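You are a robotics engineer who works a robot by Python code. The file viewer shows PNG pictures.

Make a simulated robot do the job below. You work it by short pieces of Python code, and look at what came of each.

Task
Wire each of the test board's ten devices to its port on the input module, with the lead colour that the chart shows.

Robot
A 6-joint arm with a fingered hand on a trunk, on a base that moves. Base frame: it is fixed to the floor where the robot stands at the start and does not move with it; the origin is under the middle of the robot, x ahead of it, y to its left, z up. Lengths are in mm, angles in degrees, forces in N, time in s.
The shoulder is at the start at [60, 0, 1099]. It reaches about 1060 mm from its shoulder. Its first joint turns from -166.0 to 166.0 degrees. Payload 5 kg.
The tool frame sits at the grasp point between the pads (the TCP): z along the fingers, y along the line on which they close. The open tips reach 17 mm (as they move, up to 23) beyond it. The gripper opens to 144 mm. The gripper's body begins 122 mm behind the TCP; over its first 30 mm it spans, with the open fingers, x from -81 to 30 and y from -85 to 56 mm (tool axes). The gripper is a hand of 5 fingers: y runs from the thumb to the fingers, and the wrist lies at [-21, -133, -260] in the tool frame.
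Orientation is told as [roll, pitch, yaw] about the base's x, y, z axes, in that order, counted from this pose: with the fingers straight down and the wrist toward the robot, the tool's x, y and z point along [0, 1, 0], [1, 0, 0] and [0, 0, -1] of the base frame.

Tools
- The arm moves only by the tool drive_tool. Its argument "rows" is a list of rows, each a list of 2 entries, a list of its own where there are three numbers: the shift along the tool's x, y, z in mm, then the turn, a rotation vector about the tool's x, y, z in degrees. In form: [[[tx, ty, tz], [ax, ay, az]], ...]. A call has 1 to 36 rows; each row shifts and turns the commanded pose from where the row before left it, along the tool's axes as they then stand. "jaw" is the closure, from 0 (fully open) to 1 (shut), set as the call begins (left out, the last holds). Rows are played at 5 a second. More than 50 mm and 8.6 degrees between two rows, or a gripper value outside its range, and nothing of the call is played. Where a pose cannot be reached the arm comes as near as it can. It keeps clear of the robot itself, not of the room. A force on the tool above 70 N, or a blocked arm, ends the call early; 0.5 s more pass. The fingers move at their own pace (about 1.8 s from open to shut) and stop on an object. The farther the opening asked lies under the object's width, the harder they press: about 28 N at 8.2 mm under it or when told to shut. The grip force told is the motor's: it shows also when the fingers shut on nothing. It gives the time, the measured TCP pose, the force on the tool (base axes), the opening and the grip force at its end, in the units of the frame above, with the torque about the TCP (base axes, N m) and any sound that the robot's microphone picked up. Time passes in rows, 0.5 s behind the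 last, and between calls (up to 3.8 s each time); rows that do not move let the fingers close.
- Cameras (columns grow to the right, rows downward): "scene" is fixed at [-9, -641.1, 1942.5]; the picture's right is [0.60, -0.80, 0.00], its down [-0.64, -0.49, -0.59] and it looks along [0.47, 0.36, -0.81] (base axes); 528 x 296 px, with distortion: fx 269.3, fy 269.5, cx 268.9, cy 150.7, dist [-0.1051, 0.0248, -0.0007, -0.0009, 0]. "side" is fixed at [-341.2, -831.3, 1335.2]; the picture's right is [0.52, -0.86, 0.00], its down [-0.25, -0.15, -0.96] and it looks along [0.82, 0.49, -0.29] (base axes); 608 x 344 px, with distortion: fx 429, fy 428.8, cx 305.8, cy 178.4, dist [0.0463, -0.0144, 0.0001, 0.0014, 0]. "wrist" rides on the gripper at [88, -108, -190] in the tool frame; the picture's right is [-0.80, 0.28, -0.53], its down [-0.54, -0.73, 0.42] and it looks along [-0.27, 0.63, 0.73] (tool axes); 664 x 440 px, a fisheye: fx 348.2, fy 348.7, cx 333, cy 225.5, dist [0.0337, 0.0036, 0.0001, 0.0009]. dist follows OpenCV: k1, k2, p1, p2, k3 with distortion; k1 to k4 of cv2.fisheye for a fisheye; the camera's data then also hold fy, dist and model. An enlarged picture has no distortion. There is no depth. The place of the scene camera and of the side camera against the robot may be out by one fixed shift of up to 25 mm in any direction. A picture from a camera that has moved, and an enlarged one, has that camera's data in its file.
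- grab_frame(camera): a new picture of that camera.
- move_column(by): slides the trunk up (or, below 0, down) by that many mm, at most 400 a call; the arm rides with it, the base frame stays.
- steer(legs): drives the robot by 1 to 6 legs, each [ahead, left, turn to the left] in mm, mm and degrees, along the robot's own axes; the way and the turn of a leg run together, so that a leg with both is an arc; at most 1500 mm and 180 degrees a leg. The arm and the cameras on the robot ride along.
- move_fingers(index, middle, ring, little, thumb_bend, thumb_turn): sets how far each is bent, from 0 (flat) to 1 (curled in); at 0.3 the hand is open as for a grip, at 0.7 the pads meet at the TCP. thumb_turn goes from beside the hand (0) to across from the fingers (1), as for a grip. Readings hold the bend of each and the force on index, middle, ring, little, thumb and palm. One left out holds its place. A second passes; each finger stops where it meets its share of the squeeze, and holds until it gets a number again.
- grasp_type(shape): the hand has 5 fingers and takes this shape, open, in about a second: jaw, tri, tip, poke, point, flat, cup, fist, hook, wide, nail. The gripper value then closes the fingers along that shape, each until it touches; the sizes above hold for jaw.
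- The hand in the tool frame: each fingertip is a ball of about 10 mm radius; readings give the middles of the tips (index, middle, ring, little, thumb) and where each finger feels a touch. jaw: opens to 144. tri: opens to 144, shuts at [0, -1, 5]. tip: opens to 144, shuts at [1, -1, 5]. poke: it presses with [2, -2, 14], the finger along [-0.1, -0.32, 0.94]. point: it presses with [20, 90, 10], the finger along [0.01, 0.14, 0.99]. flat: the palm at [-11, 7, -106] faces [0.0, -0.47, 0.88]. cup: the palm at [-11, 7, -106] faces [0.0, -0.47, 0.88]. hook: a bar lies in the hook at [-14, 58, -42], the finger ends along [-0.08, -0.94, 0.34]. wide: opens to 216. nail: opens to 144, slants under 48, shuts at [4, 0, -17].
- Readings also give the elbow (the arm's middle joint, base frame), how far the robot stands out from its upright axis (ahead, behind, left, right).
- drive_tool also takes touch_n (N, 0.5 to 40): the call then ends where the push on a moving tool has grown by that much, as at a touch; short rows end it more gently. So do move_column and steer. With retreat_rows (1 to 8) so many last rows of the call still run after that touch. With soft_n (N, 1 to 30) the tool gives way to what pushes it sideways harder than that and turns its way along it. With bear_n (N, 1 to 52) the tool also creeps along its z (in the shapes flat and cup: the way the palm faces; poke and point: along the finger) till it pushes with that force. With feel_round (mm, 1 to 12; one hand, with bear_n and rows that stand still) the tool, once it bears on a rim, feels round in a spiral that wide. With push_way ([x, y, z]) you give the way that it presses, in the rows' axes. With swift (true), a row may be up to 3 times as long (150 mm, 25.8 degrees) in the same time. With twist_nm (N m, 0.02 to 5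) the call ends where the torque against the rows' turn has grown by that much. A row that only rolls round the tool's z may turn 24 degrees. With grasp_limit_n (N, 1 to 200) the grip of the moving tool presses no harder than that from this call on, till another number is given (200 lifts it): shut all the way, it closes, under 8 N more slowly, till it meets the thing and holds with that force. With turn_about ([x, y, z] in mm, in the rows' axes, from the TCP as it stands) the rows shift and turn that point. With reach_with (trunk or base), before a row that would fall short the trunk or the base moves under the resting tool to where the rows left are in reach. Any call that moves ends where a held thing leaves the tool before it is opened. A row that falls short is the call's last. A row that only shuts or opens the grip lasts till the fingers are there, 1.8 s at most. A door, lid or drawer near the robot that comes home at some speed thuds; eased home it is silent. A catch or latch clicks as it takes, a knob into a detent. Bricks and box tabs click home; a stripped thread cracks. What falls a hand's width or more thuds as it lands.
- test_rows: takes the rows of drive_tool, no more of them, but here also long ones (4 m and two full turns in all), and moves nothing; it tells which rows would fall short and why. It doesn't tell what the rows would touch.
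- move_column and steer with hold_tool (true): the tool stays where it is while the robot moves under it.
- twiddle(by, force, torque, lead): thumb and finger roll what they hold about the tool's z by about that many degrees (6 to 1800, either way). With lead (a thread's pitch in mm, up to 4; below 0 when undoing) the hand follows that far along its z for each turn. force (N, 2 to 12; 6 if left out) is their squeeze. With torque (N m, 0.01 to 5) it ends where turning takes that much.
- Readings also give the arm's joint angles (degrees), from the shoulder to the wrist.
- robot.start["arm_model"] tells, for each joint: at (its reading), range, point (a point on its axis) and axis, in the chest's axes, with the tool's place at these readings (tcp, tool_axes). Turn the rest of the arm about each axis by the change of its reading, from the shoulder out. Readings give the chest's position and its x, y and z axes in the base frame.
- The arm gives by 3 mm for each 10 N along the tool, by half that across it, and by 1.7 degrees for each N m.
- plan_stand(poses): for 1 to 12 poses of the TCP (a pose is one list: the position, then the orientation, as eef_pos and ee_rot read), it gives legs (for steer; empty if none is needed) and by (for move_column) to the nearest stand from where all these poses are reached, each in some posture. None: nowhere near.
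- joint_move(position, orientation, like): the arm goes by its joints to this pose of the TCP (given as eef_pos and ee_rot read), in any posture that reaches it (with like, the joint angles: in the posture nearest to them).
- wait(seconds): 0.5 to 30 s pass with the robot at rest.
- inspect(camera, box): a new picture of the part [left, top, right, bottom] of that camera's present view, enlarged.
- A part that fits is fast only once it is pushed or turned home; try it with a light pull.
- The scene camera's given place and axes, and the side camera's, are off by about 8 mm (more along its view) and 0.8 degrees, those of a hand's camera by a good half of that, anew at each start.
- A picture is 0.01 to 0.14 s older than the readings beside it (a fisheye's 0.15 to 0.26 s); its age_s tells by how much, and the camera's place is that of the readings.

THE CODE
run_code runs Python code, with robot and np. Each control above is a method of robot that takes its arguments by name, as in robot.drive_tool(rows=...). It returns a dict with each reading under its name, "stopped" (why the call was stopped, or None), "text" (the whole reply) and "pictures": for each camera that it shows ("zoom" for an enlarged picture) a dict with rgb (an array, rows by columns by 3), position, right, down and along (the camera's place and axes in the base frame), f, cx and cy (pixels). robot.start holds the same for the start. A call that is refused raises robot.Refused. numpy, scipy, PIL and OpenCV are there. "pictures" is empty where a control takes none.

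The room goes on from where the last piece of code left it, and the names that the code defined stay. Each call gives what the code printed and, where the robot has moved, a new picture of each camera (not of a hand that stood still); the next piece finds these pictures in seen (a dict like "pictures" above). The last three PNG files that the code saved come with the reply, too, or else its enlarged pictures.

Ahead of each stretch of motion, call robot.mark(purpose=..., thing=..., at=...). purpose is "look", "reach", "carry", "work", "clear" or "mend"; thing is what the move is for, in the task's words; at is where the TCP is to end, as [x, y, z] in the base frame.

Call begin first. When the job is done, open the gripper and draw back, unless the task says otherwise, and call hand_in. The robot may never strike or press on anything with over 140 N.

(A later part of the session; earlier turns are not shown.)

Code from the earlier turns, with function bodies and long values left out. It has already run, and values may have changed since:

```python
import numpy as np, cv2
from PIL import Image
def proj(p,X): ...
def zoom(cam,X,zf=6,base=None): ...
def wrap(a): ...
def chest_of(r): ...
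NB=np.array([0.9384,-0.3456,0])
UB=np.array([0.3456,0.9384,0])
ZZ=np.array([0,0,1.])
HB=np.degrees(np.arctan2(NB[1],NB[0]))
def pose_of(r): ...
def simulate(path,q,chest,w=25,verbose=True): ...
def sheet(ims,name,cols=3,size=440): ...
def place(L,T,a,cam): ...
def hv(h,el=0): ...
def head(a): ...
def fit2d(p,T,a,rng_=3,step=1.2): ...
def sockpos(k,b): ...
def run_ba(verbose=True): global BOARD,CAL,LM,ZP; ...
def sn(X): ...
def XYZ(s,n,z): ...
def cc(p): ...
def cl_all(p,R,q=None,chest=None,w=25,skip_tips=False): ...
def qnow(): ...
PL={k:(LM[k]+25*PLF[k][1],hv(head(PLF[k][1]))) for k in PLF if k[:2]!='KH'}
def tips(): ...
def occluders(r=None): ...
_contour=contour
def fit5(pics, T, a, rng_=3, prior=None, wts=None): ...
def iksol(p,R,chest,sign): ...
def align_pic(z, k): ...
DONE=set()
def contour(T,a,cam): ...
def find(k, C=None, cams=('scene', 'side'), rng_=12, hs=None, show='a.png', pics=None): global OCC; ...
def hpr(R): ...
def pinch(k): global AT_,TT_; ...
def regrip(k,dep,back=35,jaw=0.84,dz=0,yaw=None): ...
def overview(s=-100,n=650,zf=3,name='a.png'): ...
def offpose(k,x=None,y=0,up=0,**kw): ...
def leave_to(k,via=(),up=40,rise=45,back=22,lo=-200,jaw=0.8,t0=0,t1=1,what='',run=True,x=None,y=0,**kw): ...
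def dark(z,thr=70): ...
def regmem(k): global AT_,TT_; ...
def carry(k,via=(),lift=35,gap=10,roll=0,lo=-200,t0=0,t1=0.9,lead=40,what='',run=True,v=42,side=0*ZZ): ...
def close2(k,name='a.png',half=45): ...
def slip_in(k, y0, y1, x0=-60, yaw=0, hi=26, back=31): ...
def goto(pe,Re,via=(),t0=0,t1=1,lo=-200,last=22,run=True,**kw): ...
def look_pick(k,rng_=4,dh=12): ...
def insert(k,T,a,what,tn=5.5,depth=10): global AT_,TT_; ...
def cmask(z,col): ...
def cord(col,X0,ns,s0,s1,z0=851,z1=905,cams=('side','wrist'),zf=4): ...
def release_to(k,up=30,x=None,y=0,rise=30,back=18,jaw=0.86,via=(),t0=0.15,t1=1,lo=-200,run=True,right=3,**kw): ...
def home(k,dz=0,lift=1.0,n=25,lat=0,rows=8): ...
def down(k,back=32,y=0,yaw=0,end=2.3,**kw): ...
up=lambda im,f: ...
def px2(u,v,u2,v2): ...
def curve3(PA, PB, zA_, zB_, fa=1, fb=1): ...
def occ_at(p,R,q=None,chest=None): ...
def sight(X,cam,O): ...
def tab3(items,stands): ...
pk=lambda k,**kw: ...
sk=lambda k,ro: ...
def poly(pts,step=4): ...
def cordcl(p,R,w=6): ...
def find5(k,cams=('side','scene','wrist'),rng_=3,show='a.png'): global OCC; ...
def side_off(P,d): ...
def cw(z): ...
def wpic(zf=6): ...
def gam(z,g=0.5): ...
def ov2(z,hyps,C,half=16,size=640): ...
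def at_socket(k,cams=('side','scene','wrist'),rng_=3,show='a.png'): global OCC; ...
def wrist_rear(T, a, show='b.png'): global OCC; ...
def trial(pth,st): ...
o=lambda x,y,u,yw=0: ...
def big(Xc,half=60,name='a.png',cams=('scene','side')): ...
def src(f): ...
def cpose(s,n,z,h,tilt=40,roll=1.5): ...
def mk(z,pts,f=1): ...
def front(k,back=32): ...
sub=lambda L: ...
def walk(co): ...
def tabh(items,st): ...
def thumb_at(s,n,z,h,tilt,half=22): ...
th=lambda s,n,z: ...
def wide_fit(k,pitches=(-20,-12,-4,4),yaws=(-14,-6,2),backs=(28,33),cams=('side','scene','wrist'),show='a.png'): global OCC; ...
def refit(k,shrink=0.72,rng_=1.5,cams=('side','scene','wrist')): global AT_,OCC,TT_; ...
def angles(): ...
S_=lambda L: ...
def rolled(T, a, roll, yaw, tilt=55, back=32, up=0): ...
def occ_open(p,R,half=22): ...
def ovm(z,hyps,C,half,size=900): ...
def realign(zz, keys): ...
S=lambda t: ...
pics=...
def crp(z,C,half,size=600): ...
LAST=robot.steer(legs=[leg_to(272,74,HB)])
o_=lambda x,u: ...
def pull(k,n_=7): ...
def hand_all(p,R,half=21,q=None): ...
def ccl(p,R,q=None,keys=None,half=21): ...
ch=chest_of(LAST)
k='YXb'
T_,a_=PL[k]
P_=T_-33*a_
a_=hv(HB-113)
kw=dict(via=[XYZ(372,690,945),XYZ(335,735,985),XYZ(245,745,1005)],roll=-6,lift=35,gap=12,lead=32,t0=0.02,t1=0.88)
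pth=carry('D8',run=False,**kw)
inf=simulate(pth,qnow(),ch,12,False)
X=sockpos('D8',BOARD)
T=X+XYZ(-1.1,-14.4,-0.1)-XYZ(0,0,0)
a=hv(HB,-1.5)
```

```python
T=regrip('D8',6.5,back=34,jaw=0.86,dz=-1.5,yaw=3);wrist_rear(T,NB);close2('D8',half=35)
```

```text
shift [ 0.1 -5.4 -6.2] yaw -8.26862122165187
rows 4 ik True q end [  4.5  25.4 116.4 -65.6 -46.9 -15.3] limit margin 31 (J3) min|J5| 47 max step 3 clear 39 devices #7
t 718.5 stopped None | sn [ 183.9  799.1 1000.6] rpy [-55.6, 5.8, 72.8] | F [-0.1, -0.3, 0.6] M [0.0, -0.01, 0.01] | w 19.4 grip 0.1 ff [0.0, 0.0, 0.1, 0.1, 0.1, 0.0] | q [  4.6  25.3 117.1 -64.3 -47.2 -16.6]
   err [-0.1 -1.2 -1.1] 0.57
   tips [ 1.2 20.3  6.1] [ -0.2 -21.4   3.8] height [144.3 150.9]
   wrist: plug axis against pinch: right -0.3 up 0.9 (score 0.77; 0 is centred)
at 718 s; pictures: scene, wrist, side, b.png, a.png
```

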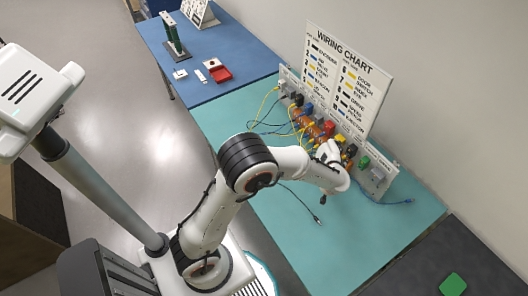

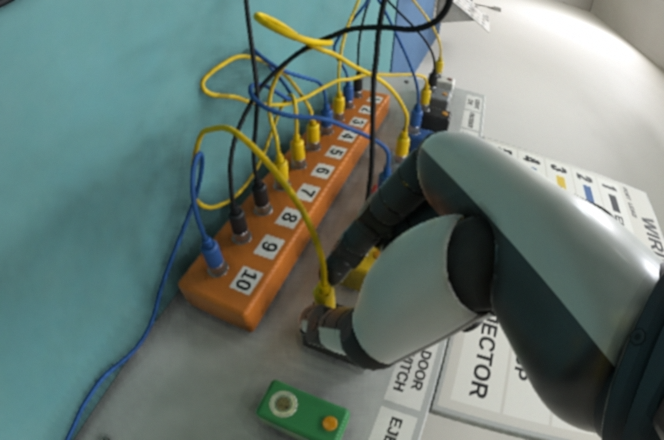

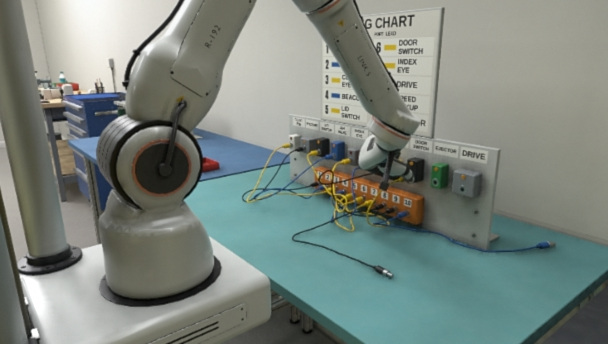

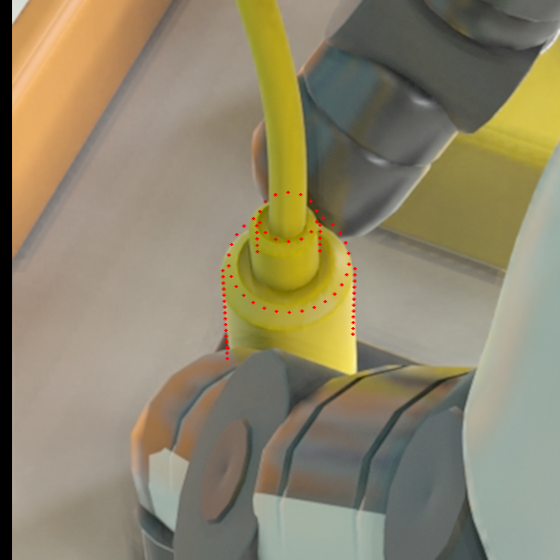

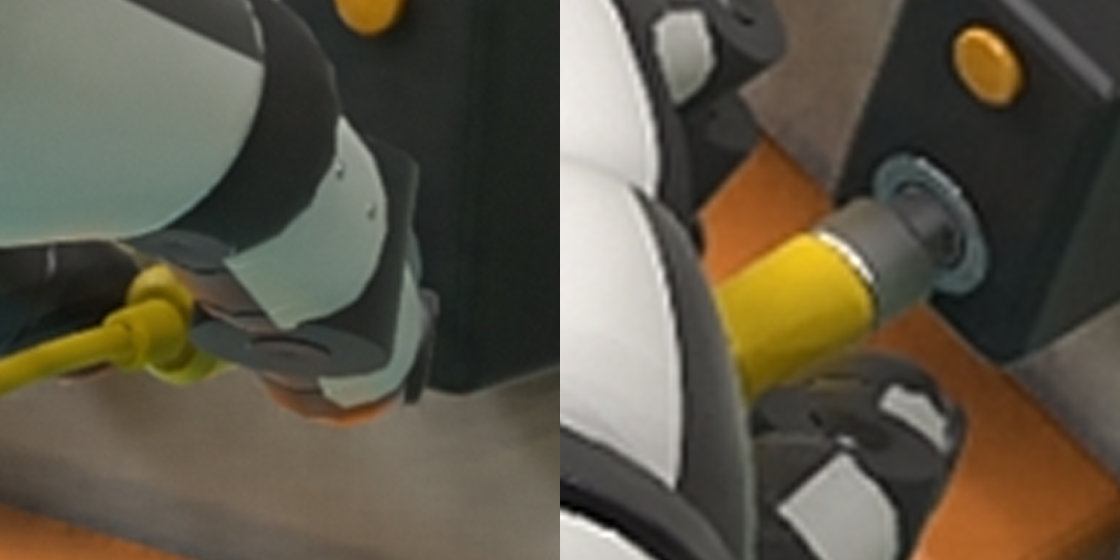

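```python
ok=home('D8',lift=2.6,lat=1.2);print(ok,len(DONE));close2('D8',half=32)
```

```text
t 720.0 stopped None | sn [ 184.6  800.  1002.4] rpy [-55.6, 5.8, 72.8] | F [-0.5, -1.0, -0.2] M [0.0, 0.01, -0.04] | w 10.8 grip 20.0 ff [16.8, 0.0, 0.0, 0.1, 17.5, 0.1] | q [  4.6  25.2 117.1 -64.3 -47.2 -16.6]
   touch [[1.2, 5.9, 4.2], None, None, None, [0.3, -8.9, 3.0]]
   touch-tip [-1.8 -6.8 -2.2] [0.2 7.4 0. ] tips apart 29.3
   F [ 1.1 -0.1 -0.2]
t 721.8 stopped None | sn [ 184.   807.2 1003.2] rpy [-55.0, 5.9, 73.4] | F [-21.9, 5.6, -1.7] M [-0.04, 0.08, -0.03] | w 10.8 grip 27.6 ff [31.8, 0.0, 0.1, 0.0, 30.8, 0.1] | q [  4.5  26.5 114.6 -66.8 -46.7 -13.9]
    heard snap
   touch [[-0.1, 6.8, 4.2], None, None, None, [-0.4, -8.3, 2.7]]
   touch-tip [-1.3 -6.  -1.2] [-0.7  7.4 -0.6] tips apart 28.6
   F [  2.1 -22.5  -1.7] advance [-0.6  7.2  0.8] heard snap
t 723.0 stopped None | sn [ 186.9  805.5 1001.3] rpy [-55.6, 5.9, 73.1] | F [4.7, -1.2, -3.4] M [0.02, 0.04, 0.02] | w 10.1 grip 27.9 ff [26.9, 0.0, 0.0, 0.1, 25.3, 0.1] | q [  4.7  25.7 115.9 -65.3 -47.1 -15.4]
   touch [[0.1, 7.2, 4.0], None, None, None, [-0.8, -7.5, 2.8]]
   pull [-0.5  4.8 -3.4] moved [ 2.9 -1.7 -1.9] HOLDS
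True 18
at 723 s; pictures: scene, wrist, side, a.png
```

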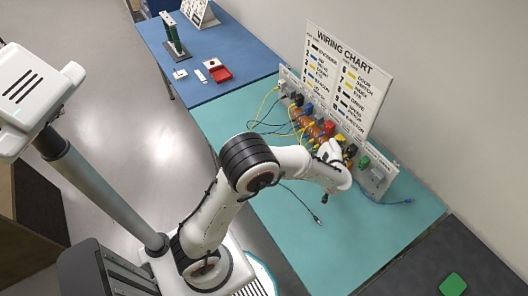

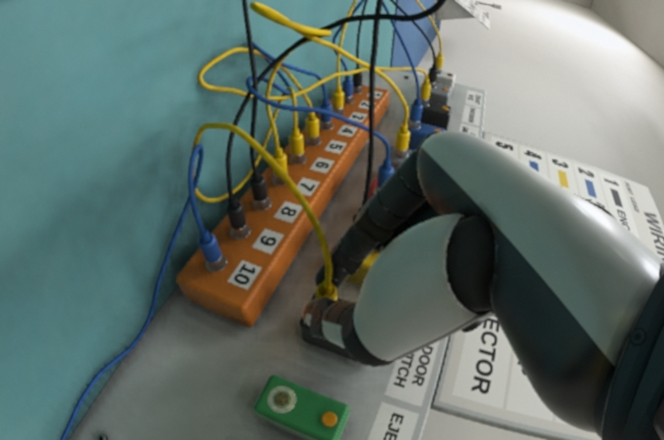

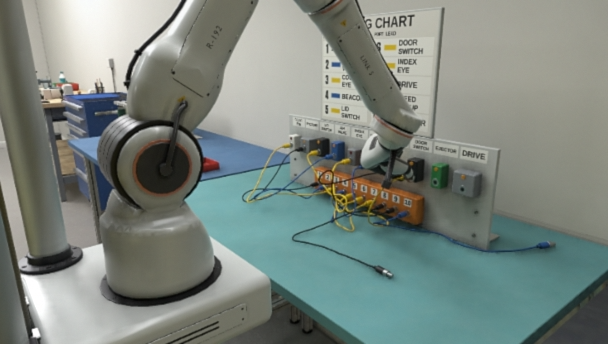

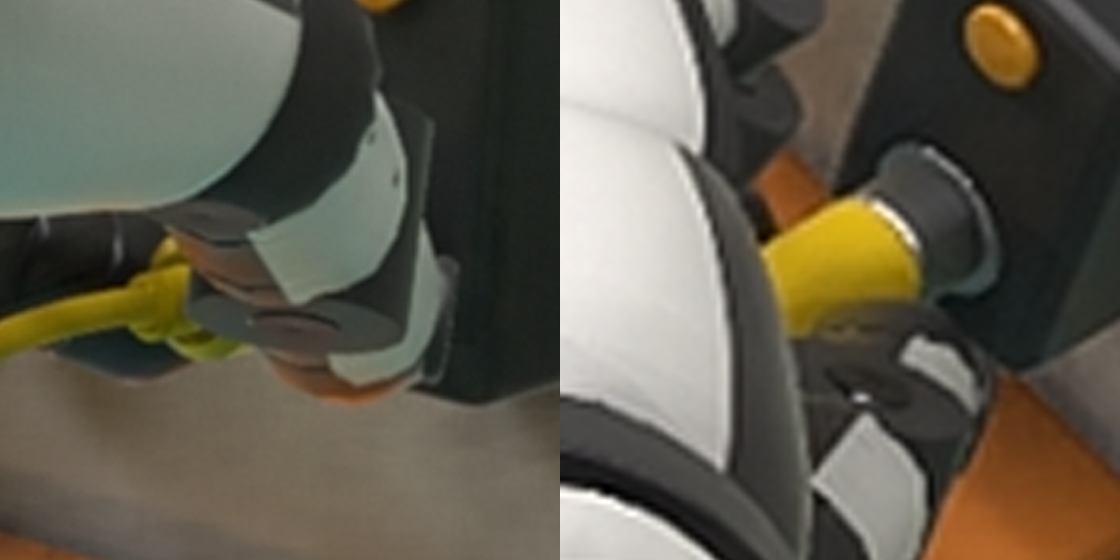

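```python
k='BRa';h=wrap(head(PL[k][1])-HB);ims=find(k,rng_=6,hs=np.arange(h-12,h+13,4),show='a.png')
ch=chest_of(LAST)
for yw in (0,6,10,14,18):
    p_,R_=offpose(k,-32,0,2,yaw=yw);q=iksol(p_,R_,ch,-1);cl=cl_all(p_,R_,q,ch,10);print(yw,q.round(),{kk:(round(cl[kk][0]),cl[kk][1]) for kk in ('board','postR','devices','wall')})
zo=overview(360,850,3.2,'b.png')
```

```text
BRa tip [ 478.6 1016.7  857.5] heading -22.8 score 0.61
0 [ 22.  65.  70. -63. -45.  -5.] {'board': (3, 17), 'postR': (6, 3), 'devices': (45, 17), 'wall': (122, 0)}
6 [ 23.  67.  66. -71. -51.   2.] {'board': (12, 17), 'postR': (12, 3), 'devices': (52, 17), 'wall': (124, 0)}
10 [ 24.  69.  62. -75. -55.   6.] {'board': (15, 3), 'postR': (18, 3), 'devices': (58, 17), 'wall': (125, 0)}
14 [ 25.  71.  57. -79. -60.  11.] {'board': (15, 3), 'postR': (24, 3), 'devices': (64, 17), 'wall': (126, 0)}
18 [ 26.  74.  51. -82. -65.  15.] {'board': (17, 3), 'postR': (30, 3), 'devices': (70, 17), 'wall': (127, 0)}
at 723 s; pictures: a.png, b.png
```

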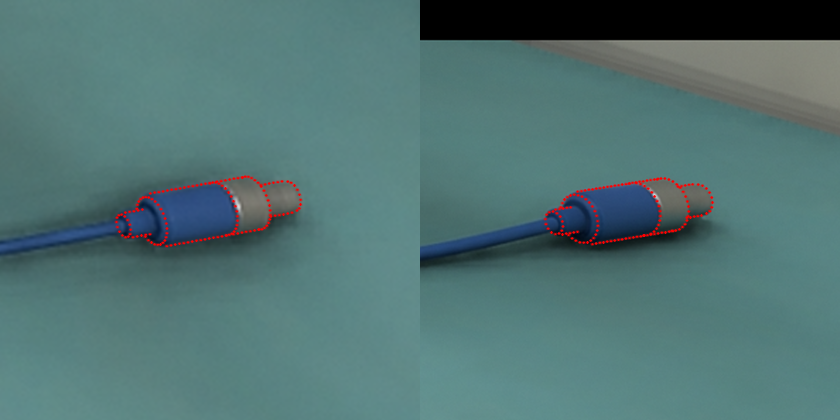

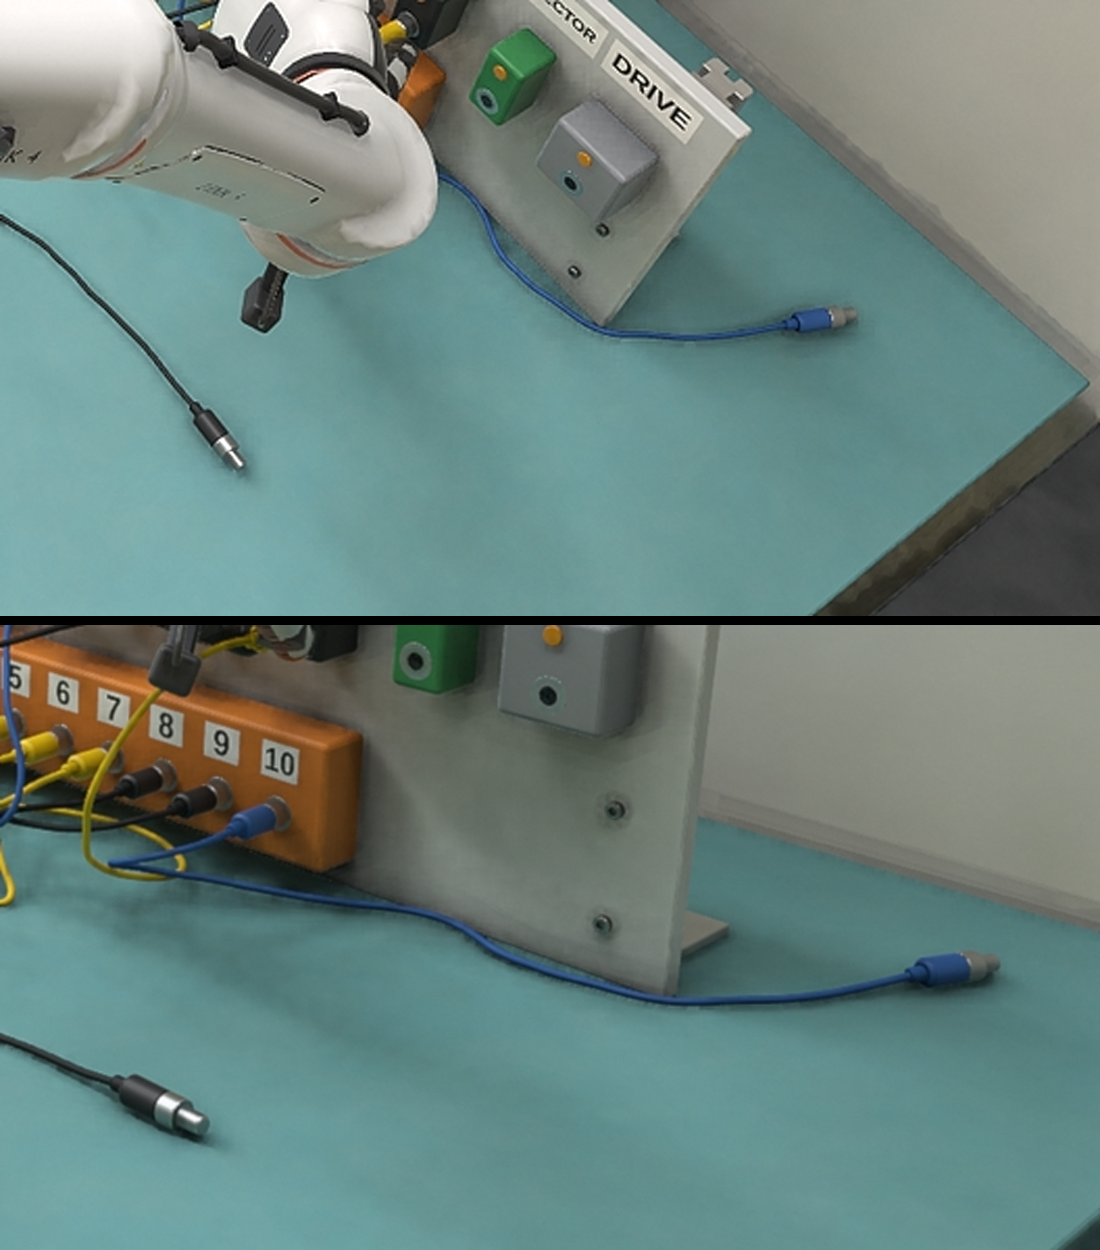

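```python
kw=dict(up=26,x=-32,yaw=12,jaw=0.85,via=[XYZ(330,765,1020),XYZ(480,775,975),XYZ(492,900,925)],t0=0.1,t1=0.7)
release_to('BRa',**kw);tips()
T0,a0=PL['BRa'];OCC=occluders()
z=gam(wpic(3.5),0.6);T1,uv,s_,x=fit2d(z,T0,a0,5,1.0);print(sn(T1)-sn(T0),s_)
Image.fromarray(ovm(z,[(T0,a0,(255,0,0)),(T1,a0,(0,255,0))],T0-40*a0+10*ZZ,50,800)).save('a.png')
```

```text
rows 19 ik True q end [ 24.9  67.3  61.1 -78.  -57.3  10. ] limit margin 27 (J3) min|J5| 47 max step 9 clear 10 board #3
t 727.9 stopped None | sn [462.  983.5 888.5] rpy [-55.1, -1.8, 59.3] | F [0.6, -0.3, 0.2] M [0.0, 0.02, 0.01] | w 22.0 grip 0.1 ff [0.1, 0.1, 0.0, 0.1, 0.0, 0.0] | q [ 24.7  67.3  61.3 -77.6 -57.2   9.7]
   err [-3.   0.4  0.1] 0.34
   tips [ 0.8 21.5  4.9] [  0.3 -22.1   4.3] height [35.9 35.2]
[-1.5  0.1  1.6] 0.4312969088739773
at 728 s; pictures: scene, wrist, side, a.png
```

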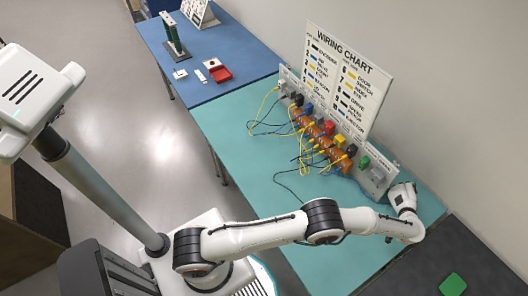

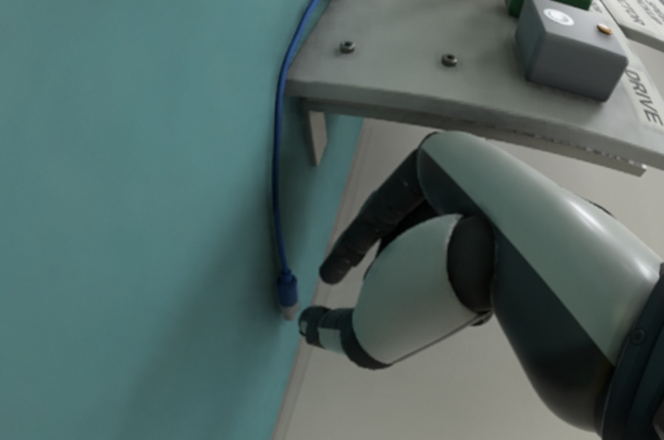

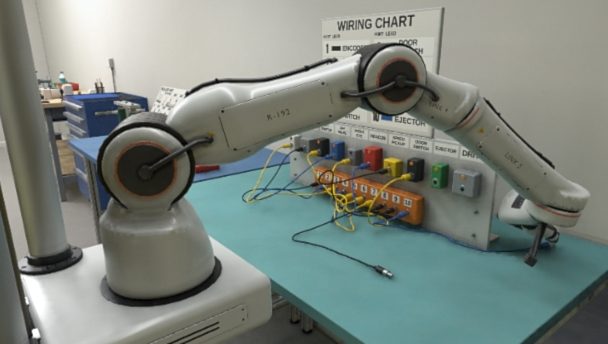

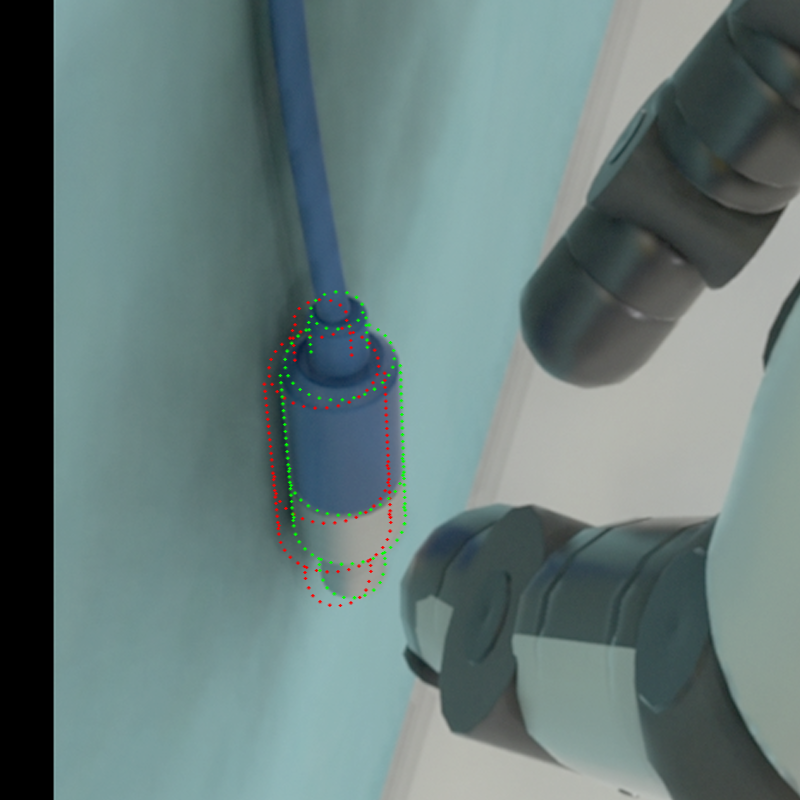

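```python
k='BRa';PL[k]=(T0+0.8*UB,a0)
down(k,33,yaw=12,end=2.8)
print(pinch(k));print(angles())
z=gam(wpic(4),0.6);OCC=occluders()
Image.fromarray(ovm(z,[(PL[k][0]+1.3*ZZ,PL[k][1],(255,0,0))],PL[k][0]-32*PL[k][1],32,600)).save('a.png')
```

```text
rows 6 ik True q end [ 24.7  69.5  60.5 -76.6 -57.1   7.7] limit margin 49 (J2) min|J5| 57 max step 1 clear 14 board #3
t 729.5 stopped None | sn [463.8 981.5 864.8] rpy [-54.7, -1.3, 59.8] | F [-0.8, 0.7, 1.3] M [-0.03, 0.01, -0.02] | w 21.8 grip 0.0 ff [0.0, 0.0, 0.1, 0.0, 0.8, 0.0] | q [ 24.9  70.2  59.1 -77.9 -57.4   9.1]
   err [-0.  -0.7 -0.4] 0.54
   touch [None, None, None, None, [5.2, -25.5, 18.0]]
   tips [ 0.8 21.5  4.9] [  0.3 -22.1   4.3] height [11.9 11.7]
t 731.7 stopped None | sn [464.4 984.1 864.4] rpy [-55.2, -1.4, 60.1] | F [-1.2, 1.0, 6.7] M [0.08, -0.08, 0.02] | w 9.9 grip 5.7 ff [9.4, 0.0, 0.1, 0.0, 5.3, 0.0] | q [ 24.9  70.6  58.6 -77.5 -57.7   8.9]
   touch [[3.8, 13.3, 11.0], None, None, None, [1.6, -6.5, 7.1]]
   tips [ 1.2 15.7  5.9] [ -0.7 -15.7   4.9] height [10.6 11.9]
   touch-tip [ 2.6 -2.4  5.1] [2.3 9.2 2.2] tips apart 31.5
True
[64.6, 18.9]
at 732 s; pictures: scene, wrist, side, a.png
```

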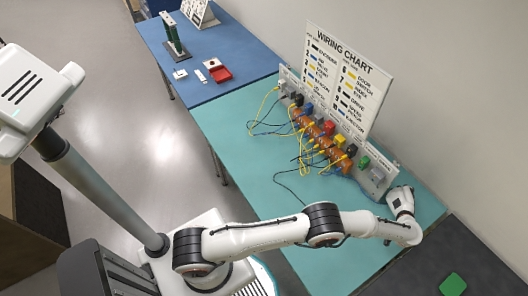

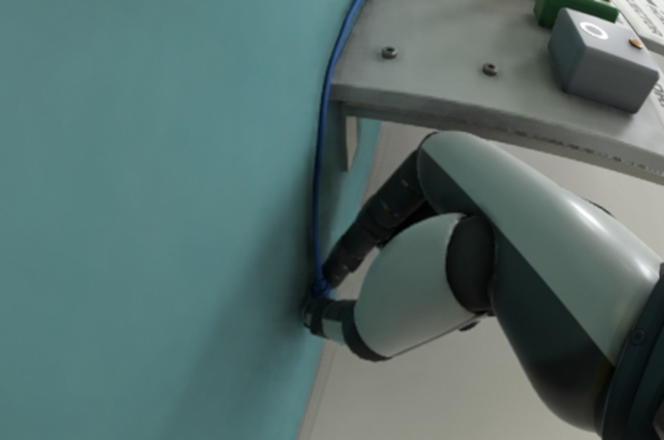

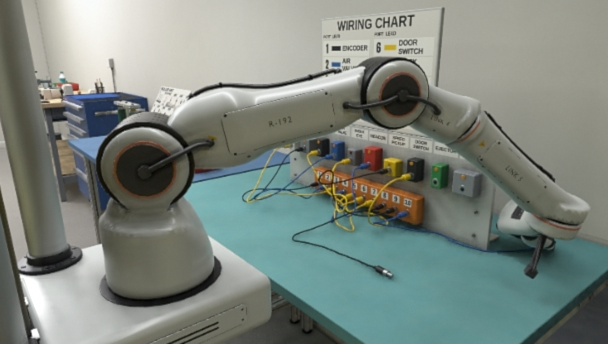

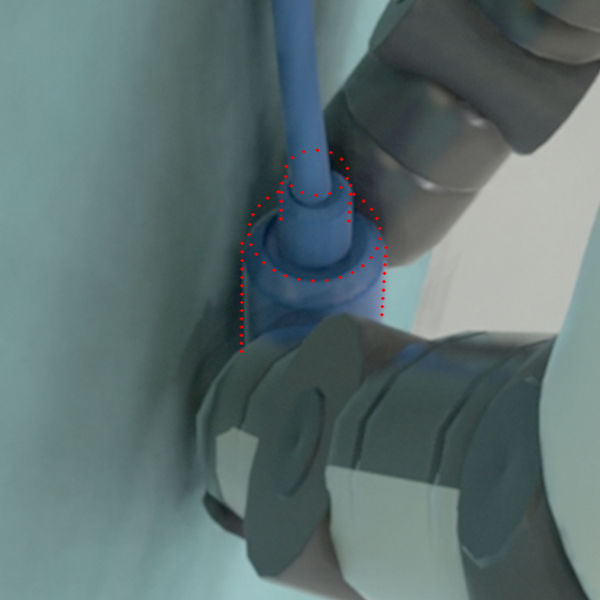

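```python
T_,a_=PL[k];p,R=pose_of(LAST);f=np.array(LAST['fingertips']);mid=p+R@((f[0]+f[4])/2);bk=(T_-mid)@a_;print(bk)
P_=T_-bk*a_;a_=hv(HB-15.5);PL[k]=(P_+bk*a_+1.0*ZZ,a_);regmem(k)
kw=dict(via=[XYZ(492,880,935),XYZ(478,770,975),XYZ(390,740,1000),XYZ(300,742,1008)],roll=-4,lift=38,gap=11,lead=32,side=-14*UB-8*NB,t0=0.25,t1=0.9)
carry('D9',what='blue lead of port 10, plug for EJECTOR',**kw);print(angles())
T,a=at_socket('D9',rng_=4)
```

```text
31.107028543415662
   in hand [-15.3  -3.7  32.1] [-0.6 -0.1  0.8]
rows 18 ik True q end [ 14.9  25.8 115.3 -74.  -57.6  -8.4] limit margin 27 (J3) min|J5| 58 max step 9 clear 16 board #3
t 735.6 stopped None | sn [ 254.8  784.7 1006.7] rpy [-54.1, 4.0, 75.2] | F [-0.1, -0.7, -0.1] M [-0.02, -0.01, -0.01] | w 8.6 grip 13.6 ff [12.3, 0.1, 0.0, 0.1, 12.7, 0.1] | q [ 14.7  25.7 115.2 -74.3 -57.   -7.6]
   err [-3.3 -0.6  0.9] 0.75
   touch [[4.0, 7.5, 5.3], None, None, None, [1.8, -7.5, 6.5]]
   touch-tip [ 1.8 -6.5 -0.2] [0.8 7.3 2.4] tips apart 28.9
[11.7, 15.7]
   sockets side [('D10', [-0.0, 0.3], 0.58)]
   sockets scene [('D9', [0.1, -0.2], 0.72), ('D10', [-0.0, -0.2], 0.59)]
   in hand: tip [-10.4  -1.   29.4] tilt 58.2 yaw 0.2 pinch 27.3 behind tip, axis off pinch [ 2.4 -0.7  1.5] [0.36, 0.08, 0.51] [62, 3, 76]
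   tip minus socket (s,n,z) [ -5.1 -16.9  -2. ] axis: right -4.8 up -4.1 deg
at 736 s; pictures: scene, wrist, side, a.png
```

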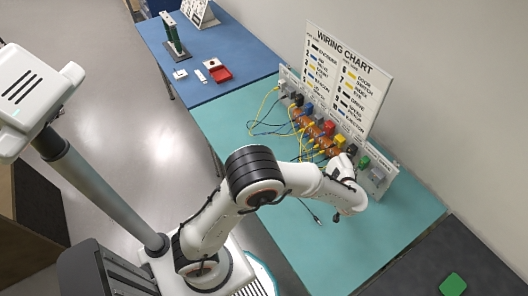

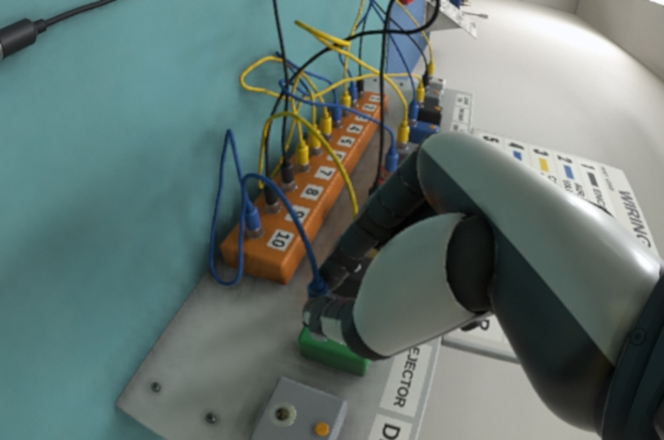

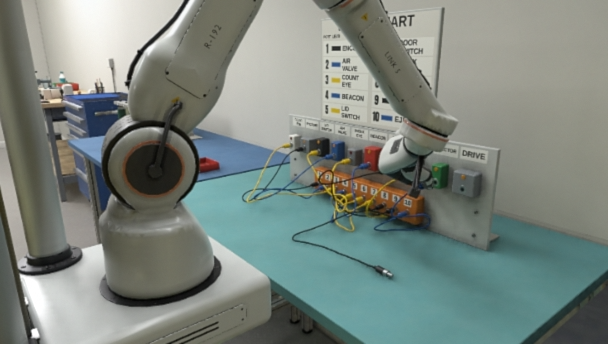

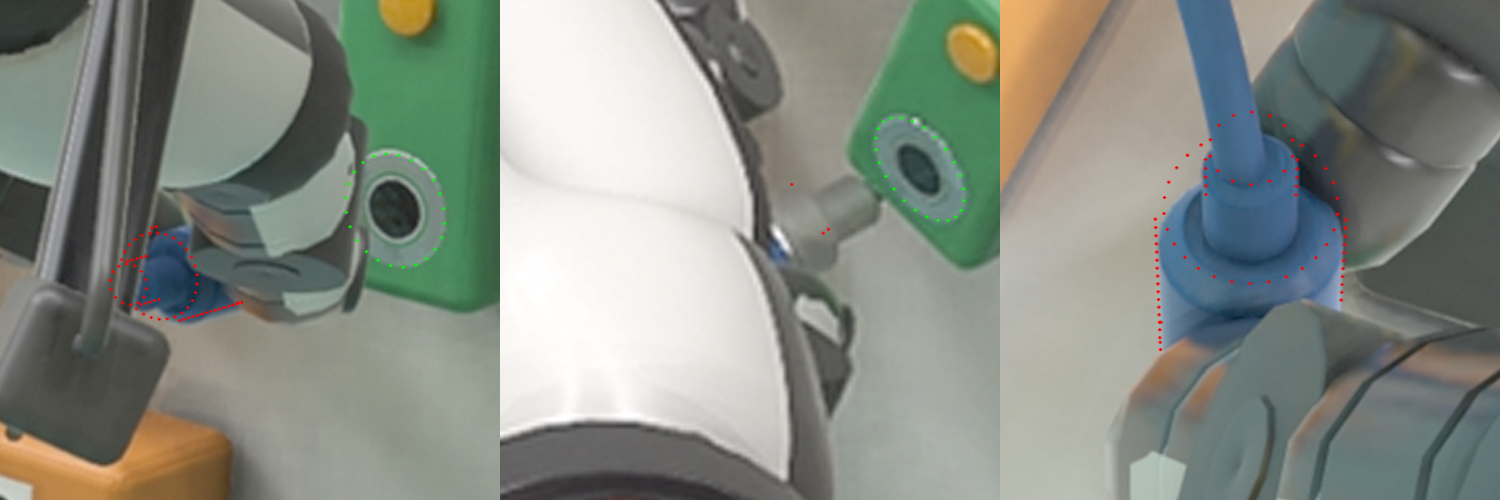

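```python
def multi(k,starts,shrink=0.7,cams=('side','scene','wrist')):
    global OCC,pics
    O=occluders();OCC=(O[0],O[1]*shrink);X=sockpos(k,BOARD)
    pics=[gam(wpic(),0.6) if c=='wrist' else gam(align_pic(cc(zoom(c,X-12*NB,6)),k),0.7) for c in cams];out=[]
    for d,yw,pt in starts:
        T_,a_,s_,n_=fit5(pics,X+XYZ(*d)-XYZ(0,0,0),hv(HB+yw,pt),1.5);out.append((np.mean(s_),T_,a_,s_,n_))
    out.sort(key=lambda r:-r[0])
    for r in out[:6]: print(sn(r[1])-sn(X),'yaw %.1f pitch %.1f'%(wrap(head(r[2])-HB),np.degrees(np.arcsin(r[2][2]))),r[3],r[4])
    T,a=out[0][1:3];show3(T,a);OCC=O;return T,a
def show3(T,a,name='a.png'):
    global OCC
    O=OCC;OCC=None;sheet([ov2(z,[(T,a)],T-{'side':22,'scene':10,'wrist':36}[c]*a,{'side':36,'scene':25,'wrist':22}[c],600) for c,z in zip(('side','scene','wrist'),pics)],name,3,600);OCC=O
T,a=multi('D9',[((ds,-12,-1),yw,-2) for ds in (-2,-4.5) for yw in (-2,2,5)],0.62)
```

```text
sockets side [('D9', [0.2, -0.1], 0.67), ('D10', [-0.1, 0.3], 0.57)]
   sockets scene [('D9', [0.1, -0.0], 0.73), ('D10', [-0.0, -0.1], 0.59)]
[-11.2 -29.2  -4.4] yaw 21.1 pitch -10.4 [0.35, 0.11, 0.42] [130, 3, 136]
[-11.2 -29.2  -4.4] yaw 21.1 pitch -10.4 [0.35, 0.11, 0.42] [130, 3, 136]
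[-10.3 -20.1  -3.8] yaw 14.3 pitch -7.1 [0.29, 0.09, 0.42] [113, 24, 121]
[-1.9 -9.7 -2.7] yaw -4.4 pitch -2.6 [0.26, 0.18, 0.35] [103, 57, 98]
[-1.9 -9.7 -2.7] yaw -4.4 pitch -2.6 [0.26, 0.18, 0.34] [103, 57, 98]
[-6.5 -7.6 -4.2] yaw -0.3 pitch -3.6 [0.24, 0.15, 0.38] [94, 59, 101]
at 736 s; pictures: a.png
```

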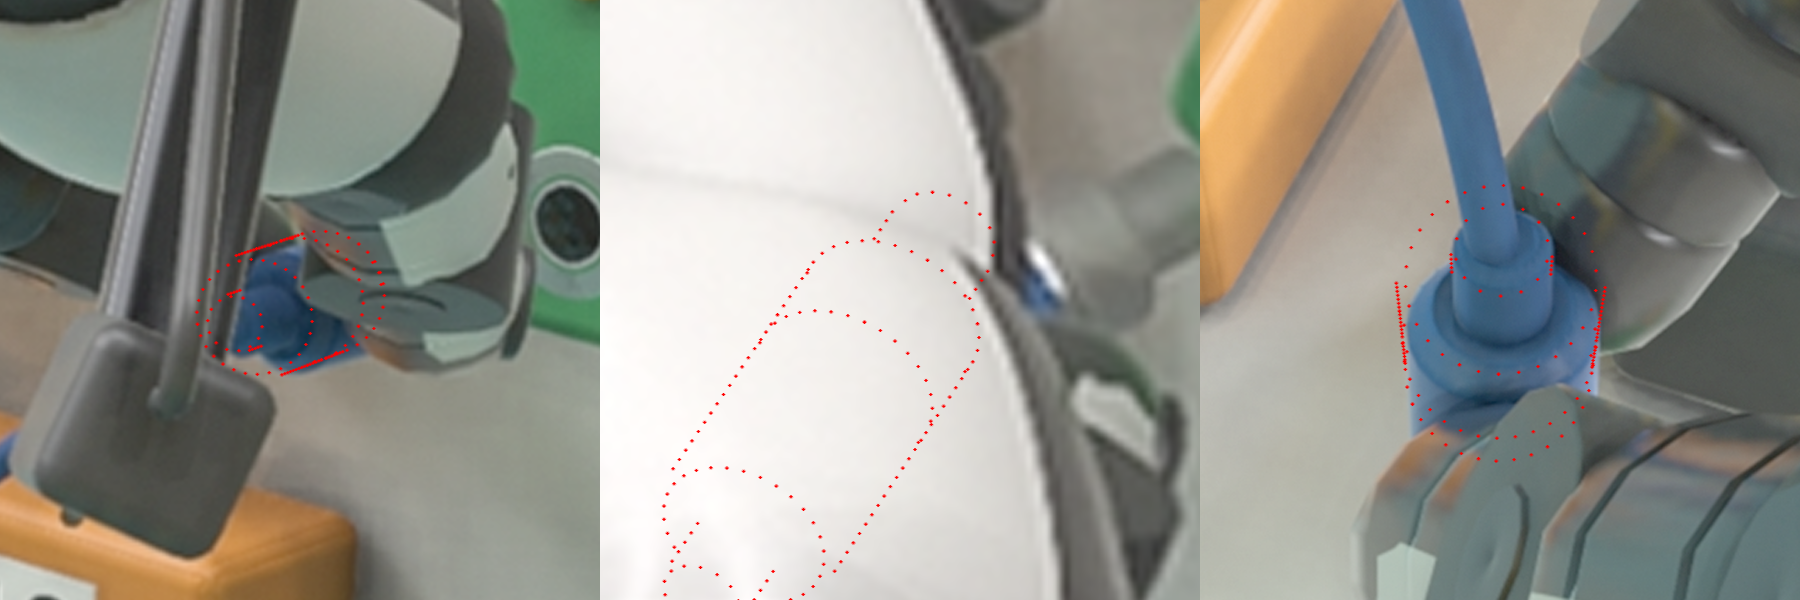

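```python
X=sockpos('D9',BOARD);T=X+XYZ(-3.5,-11,-1)-XYZ(0,0,0);a=hv(HB,-1.5)
cs=[crp(z,T-{'side':36,'scene':10,'wrist':40}[c]*a,{'side':20,'scene':20,'wrist':16}[c],600) for c,z in zip(('side','scene','wrist'),pics)]
def stretch(im):
    g=np.ascontiguousarray(im)[:600,:600];l=cv2.cvtColor(g,cv2.COLOR_RGB2LAB);l[...,0]=cv2.createCLAHE(3.0,(3,3)).apply(np.ascontiguousarray(l[...,0]));return cv2.cvtColor(l,cv2.COLOR_LAB2RGB)
def draw(cs,T,a,name='a.png',line=True):
    global OCC
    O=OCC;OCC=None;ims=[]
    for c in cs:
        im=stretch(c['rgb'])
        if line:
            for u,v in proj(c,place(contour(T,a,c['position']),T,a,c['position'])[0]): cv2.circle(im,(int(round(u*8)),int(round(v*8))),9,(255,0,0),-1,cv2.LINE_AA,3)
        ims.append(im)
    OCC=O;Image.fromarray(np.hstack(ims)).save(name)
draw(cs,T,a)
p,R=pose_of(LAST);f=np.array(LAST['fingertips']);t=np.array([LAST['touch'][0],LAST['touch'][4]]);print('touch mid',sn(p+R@t.mean(0))-sn(X),'tips mid',sn(p+R@(f[0]+f[4])/2)-sn(X),hpr(R))
print(np.unique(_contour(T,a,cs[0]['position'])[0][:,0].round(1)))
```

```text
touch mid [ -4.  -43.8   0.9] tips mid [ -3.7 -43.9   2.7] (np.float64(4.968621221651858), np.float64(54.099999999999994), np.float64(-4.0))
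[-51.6 -49.9 -48.6 -47.3 -46.  -44.7 -43.  -40.9 -39.6 -38.3 -37.  -35.7 -34.4 -33.1 -31.8 -30.5 -29.2 -27.9 -26.6 -25.3 -24.  -22.7 -22.  -20.5 -19.2 -17.9
 -16.6 -15.3 -14.  -12.7 -12.   -4.1  -2.8  -1.5  -0.3]
at 736 s; pictures: a.png
```

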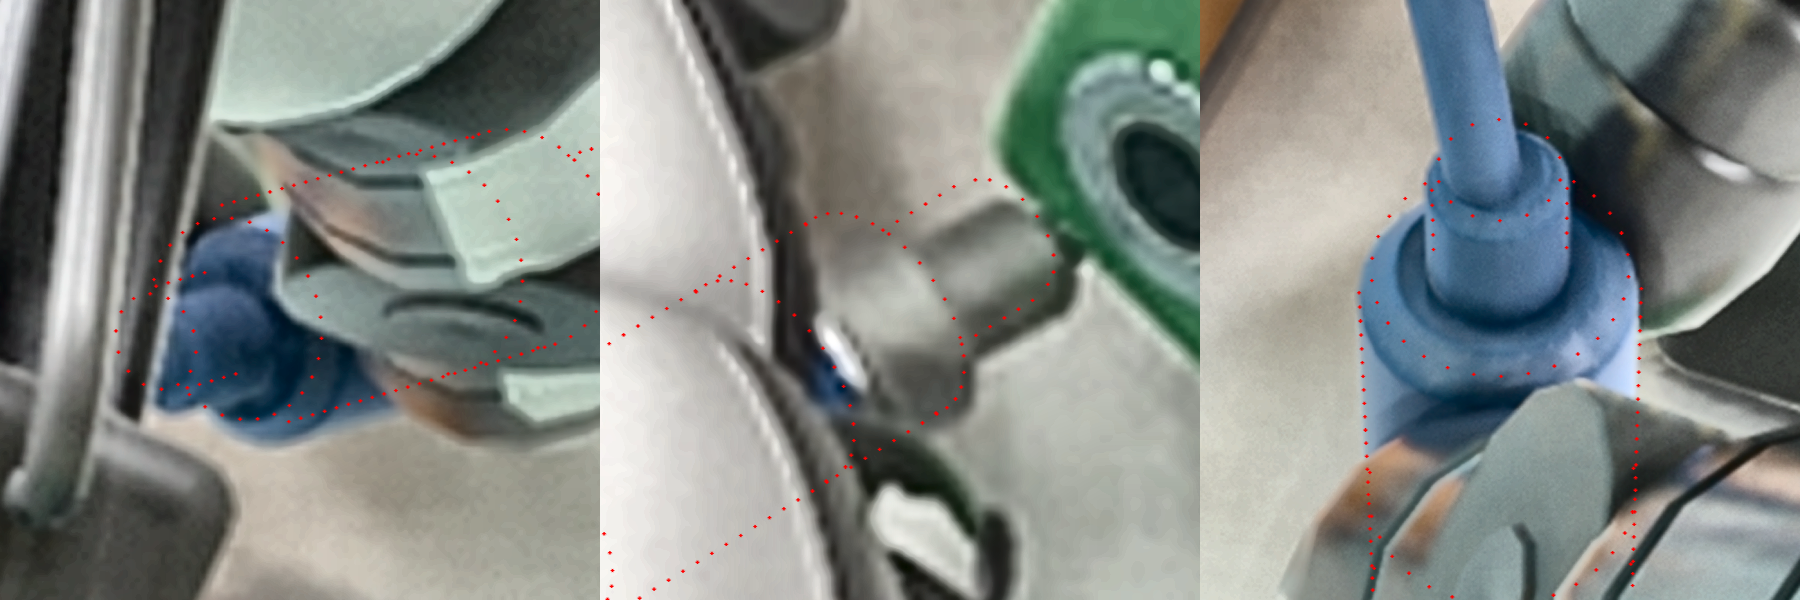

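```python
T=X+XYZ(-2.0,-10.8,-1.4)-XYZ(0,0,0);a=hv(HB,-1.2);draw(cs,T,a)
```

```text
at 736 s; pictures: a.png
```

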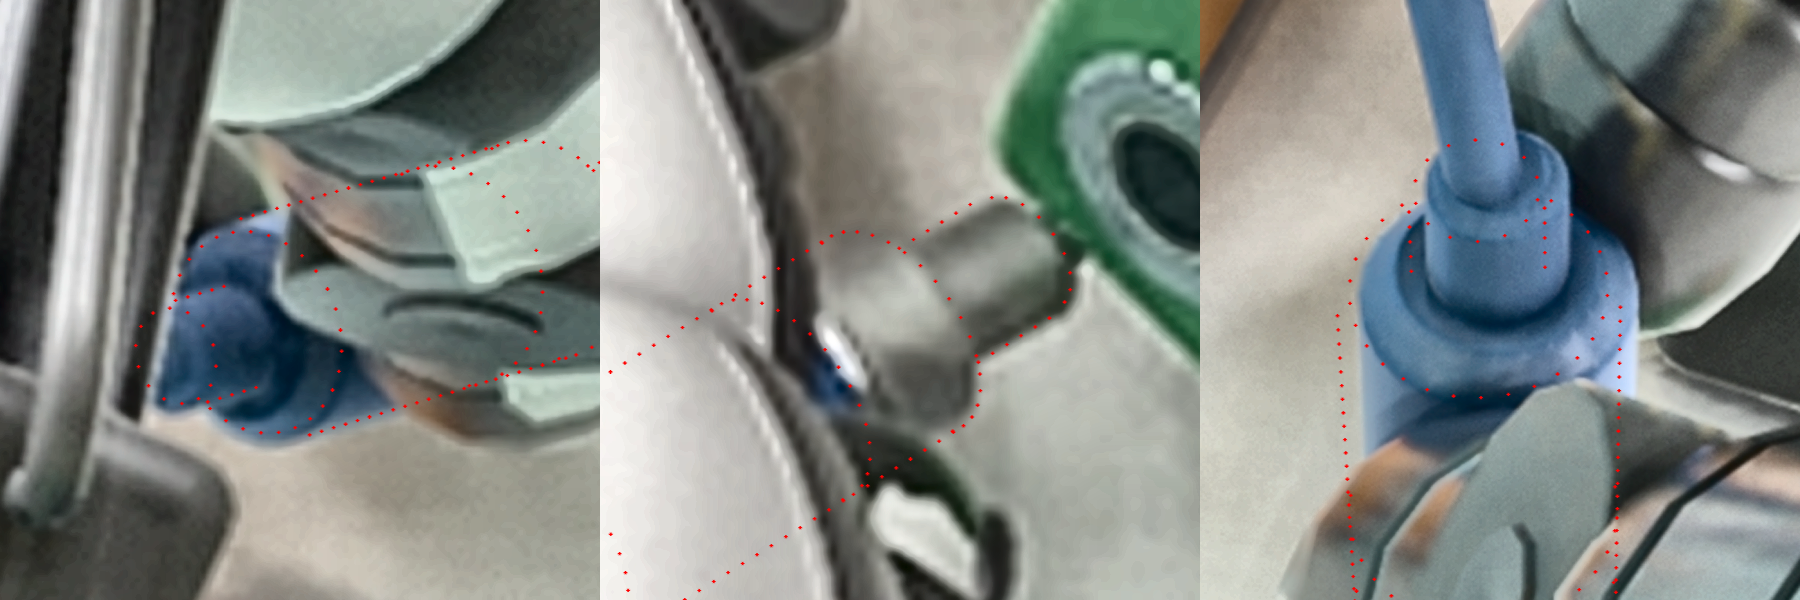

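```python
T=X+XYZ(-2.1,-10.8,-1.4)-XYZ(0,0,0)
insert('D9',T,a,'blue lead into EJECTOR',tn=6.5);print(angles())
wrist_rear(X+6*NB,NB)
```

```text
rows 11 ik True q end [ 14.1  27.6 112.3 -73.7 -56.8  -8. ] limit margin 31 (J3) min|J5| 57 max step 1 clear 39 devices #6
t 738.5 stopped stopped in row 11: the force on the tool changed by as much as was asked; the commanded pose now lies on the row's line, as far along as the tool got | sn [ 256.7  799.6 1007.8] rpy [-55.5, 4.0, 75.0] | F [-0.5, 0.1, -0.1] M [-0.01, 0.01, 0.01] | w 8.6 grip 13.2 ff [12.8, 0.1, 0.0, 0.0, 13.3, 0.0] | q [ 14.5  27.3 113.  -73.3 -57.2  -8.6]
   err [-0.2 -5.2  0.5] 0.25
   touch [[3.5, 7.0, 6.4], None, None, None, [2.0, -6.6, 5.4]]
   tip by the readings [-0.2  4.3  0.6]
   touch-tip [ 1.3 -7.   0.9] [1.  8.2 1.3] tips apart 28.9
   F [ 0.1 -0.5 -0.1]
[12.7, 10.8]
   wrist: plug axis against pinch: right -1.0 up -4.2 (score 0.50; 0 is centred)
at 739 s; pictures: scene, wrist, side, a.png, b.png
```

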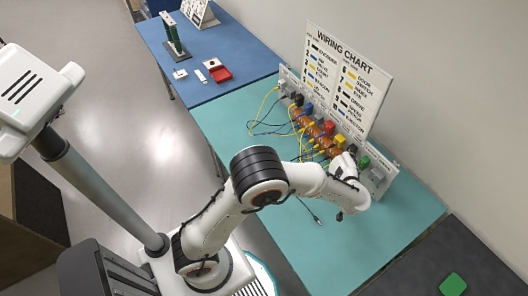

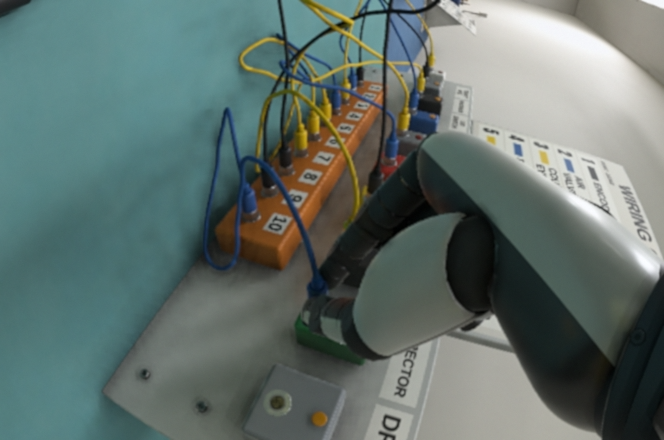

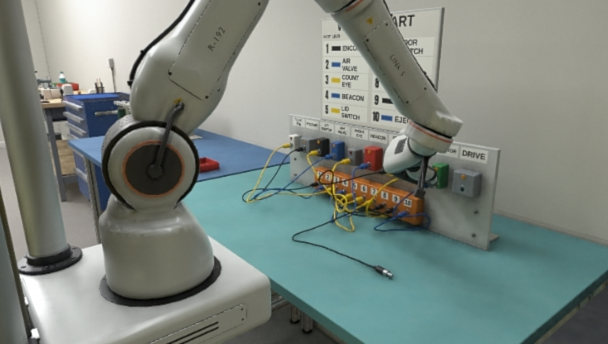

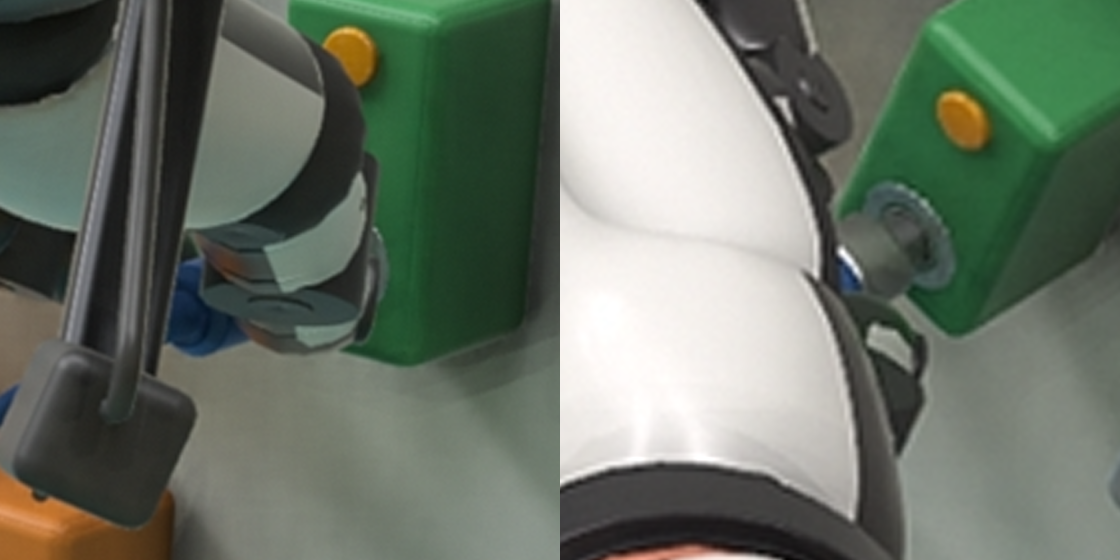

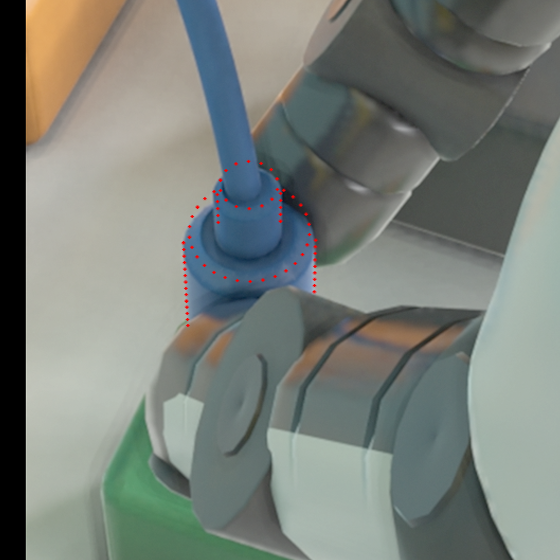

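```python
ok=home('D9',lift=1.6,lat=1.2);print(ok,len(DONE));close2('D9',half=32)
```

```text
t 739.2 stopped None | sn [ 256.8  799.7 1007.7] rpy [-55.5, 4.1, 75.0] | F [-1.7, -0.7, -0.3] M [0.01, 0.02, -0.01] | w 8.6 grip 27.7 ff [24.4, 0.0, 0.0, 0.0, 25.9, 0.0] | q [ 14.5  27.3 113.1 -73.3 -57.2  -8.6]
   touch [[3.0, 6.9, 4.3], None, None, None, [1.7, -6.8, 5.6]]
   touch-tip [ 1.7 -6.9 -0.8] [0.7 8.  1.5] tips apart 28.6
   F [ 1.2 -1.4 -0.3]
t 741.0 stopped None | sn [ 259.5  808.5 1009.8] rpy [-55.0, 4.0, 75.3] | F [-23.5, 5.5, 3.7] M [0.08, 0.12, 0.01] | w 9.2 grip 27.7 ff [29.1, 0.0, 0.0, 0.1, 33.7, 0.1] | q [ 14.3  28.6 110.5 -75.  -57.   -6.2]
    heard snap
   touch [[3.1, 6.6, 4.9], None, None, None, [3.7, -6.5, 5.3]]
   touch-tip [ 0.9 -6.5 -0.8] [0.7 7.9 1.7] tips apart 27.6
   F [  2.8 -24.    3.7] advance [2.7 8.8 2.1] heard snap
t 742.5 stopped None | sn [ 258.8  806.7 1008.7] rpy [-55.7, 4.1, 75.0] | F [5.8, -2.3, -1.8] M [0.03, -0.06, 0.05] | w 8.3 grip 28.0 ff [26.1, 0.0, 0.0, 0.0, 24.1, 0.0] | q [ 14.5  27.8 112.1 -73.4 -57.2  -8.2]
   touch [[3.0, 7.7, 5.6], None, None, None, [2.8, -6.9, 6.0]]
   pull [ 0.2  6.2 -1.8] moved [-0.6 -1.8 -1.1] HOLDS
True 19
at 743 s; pictures: scene, wrist, side, a.png
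```

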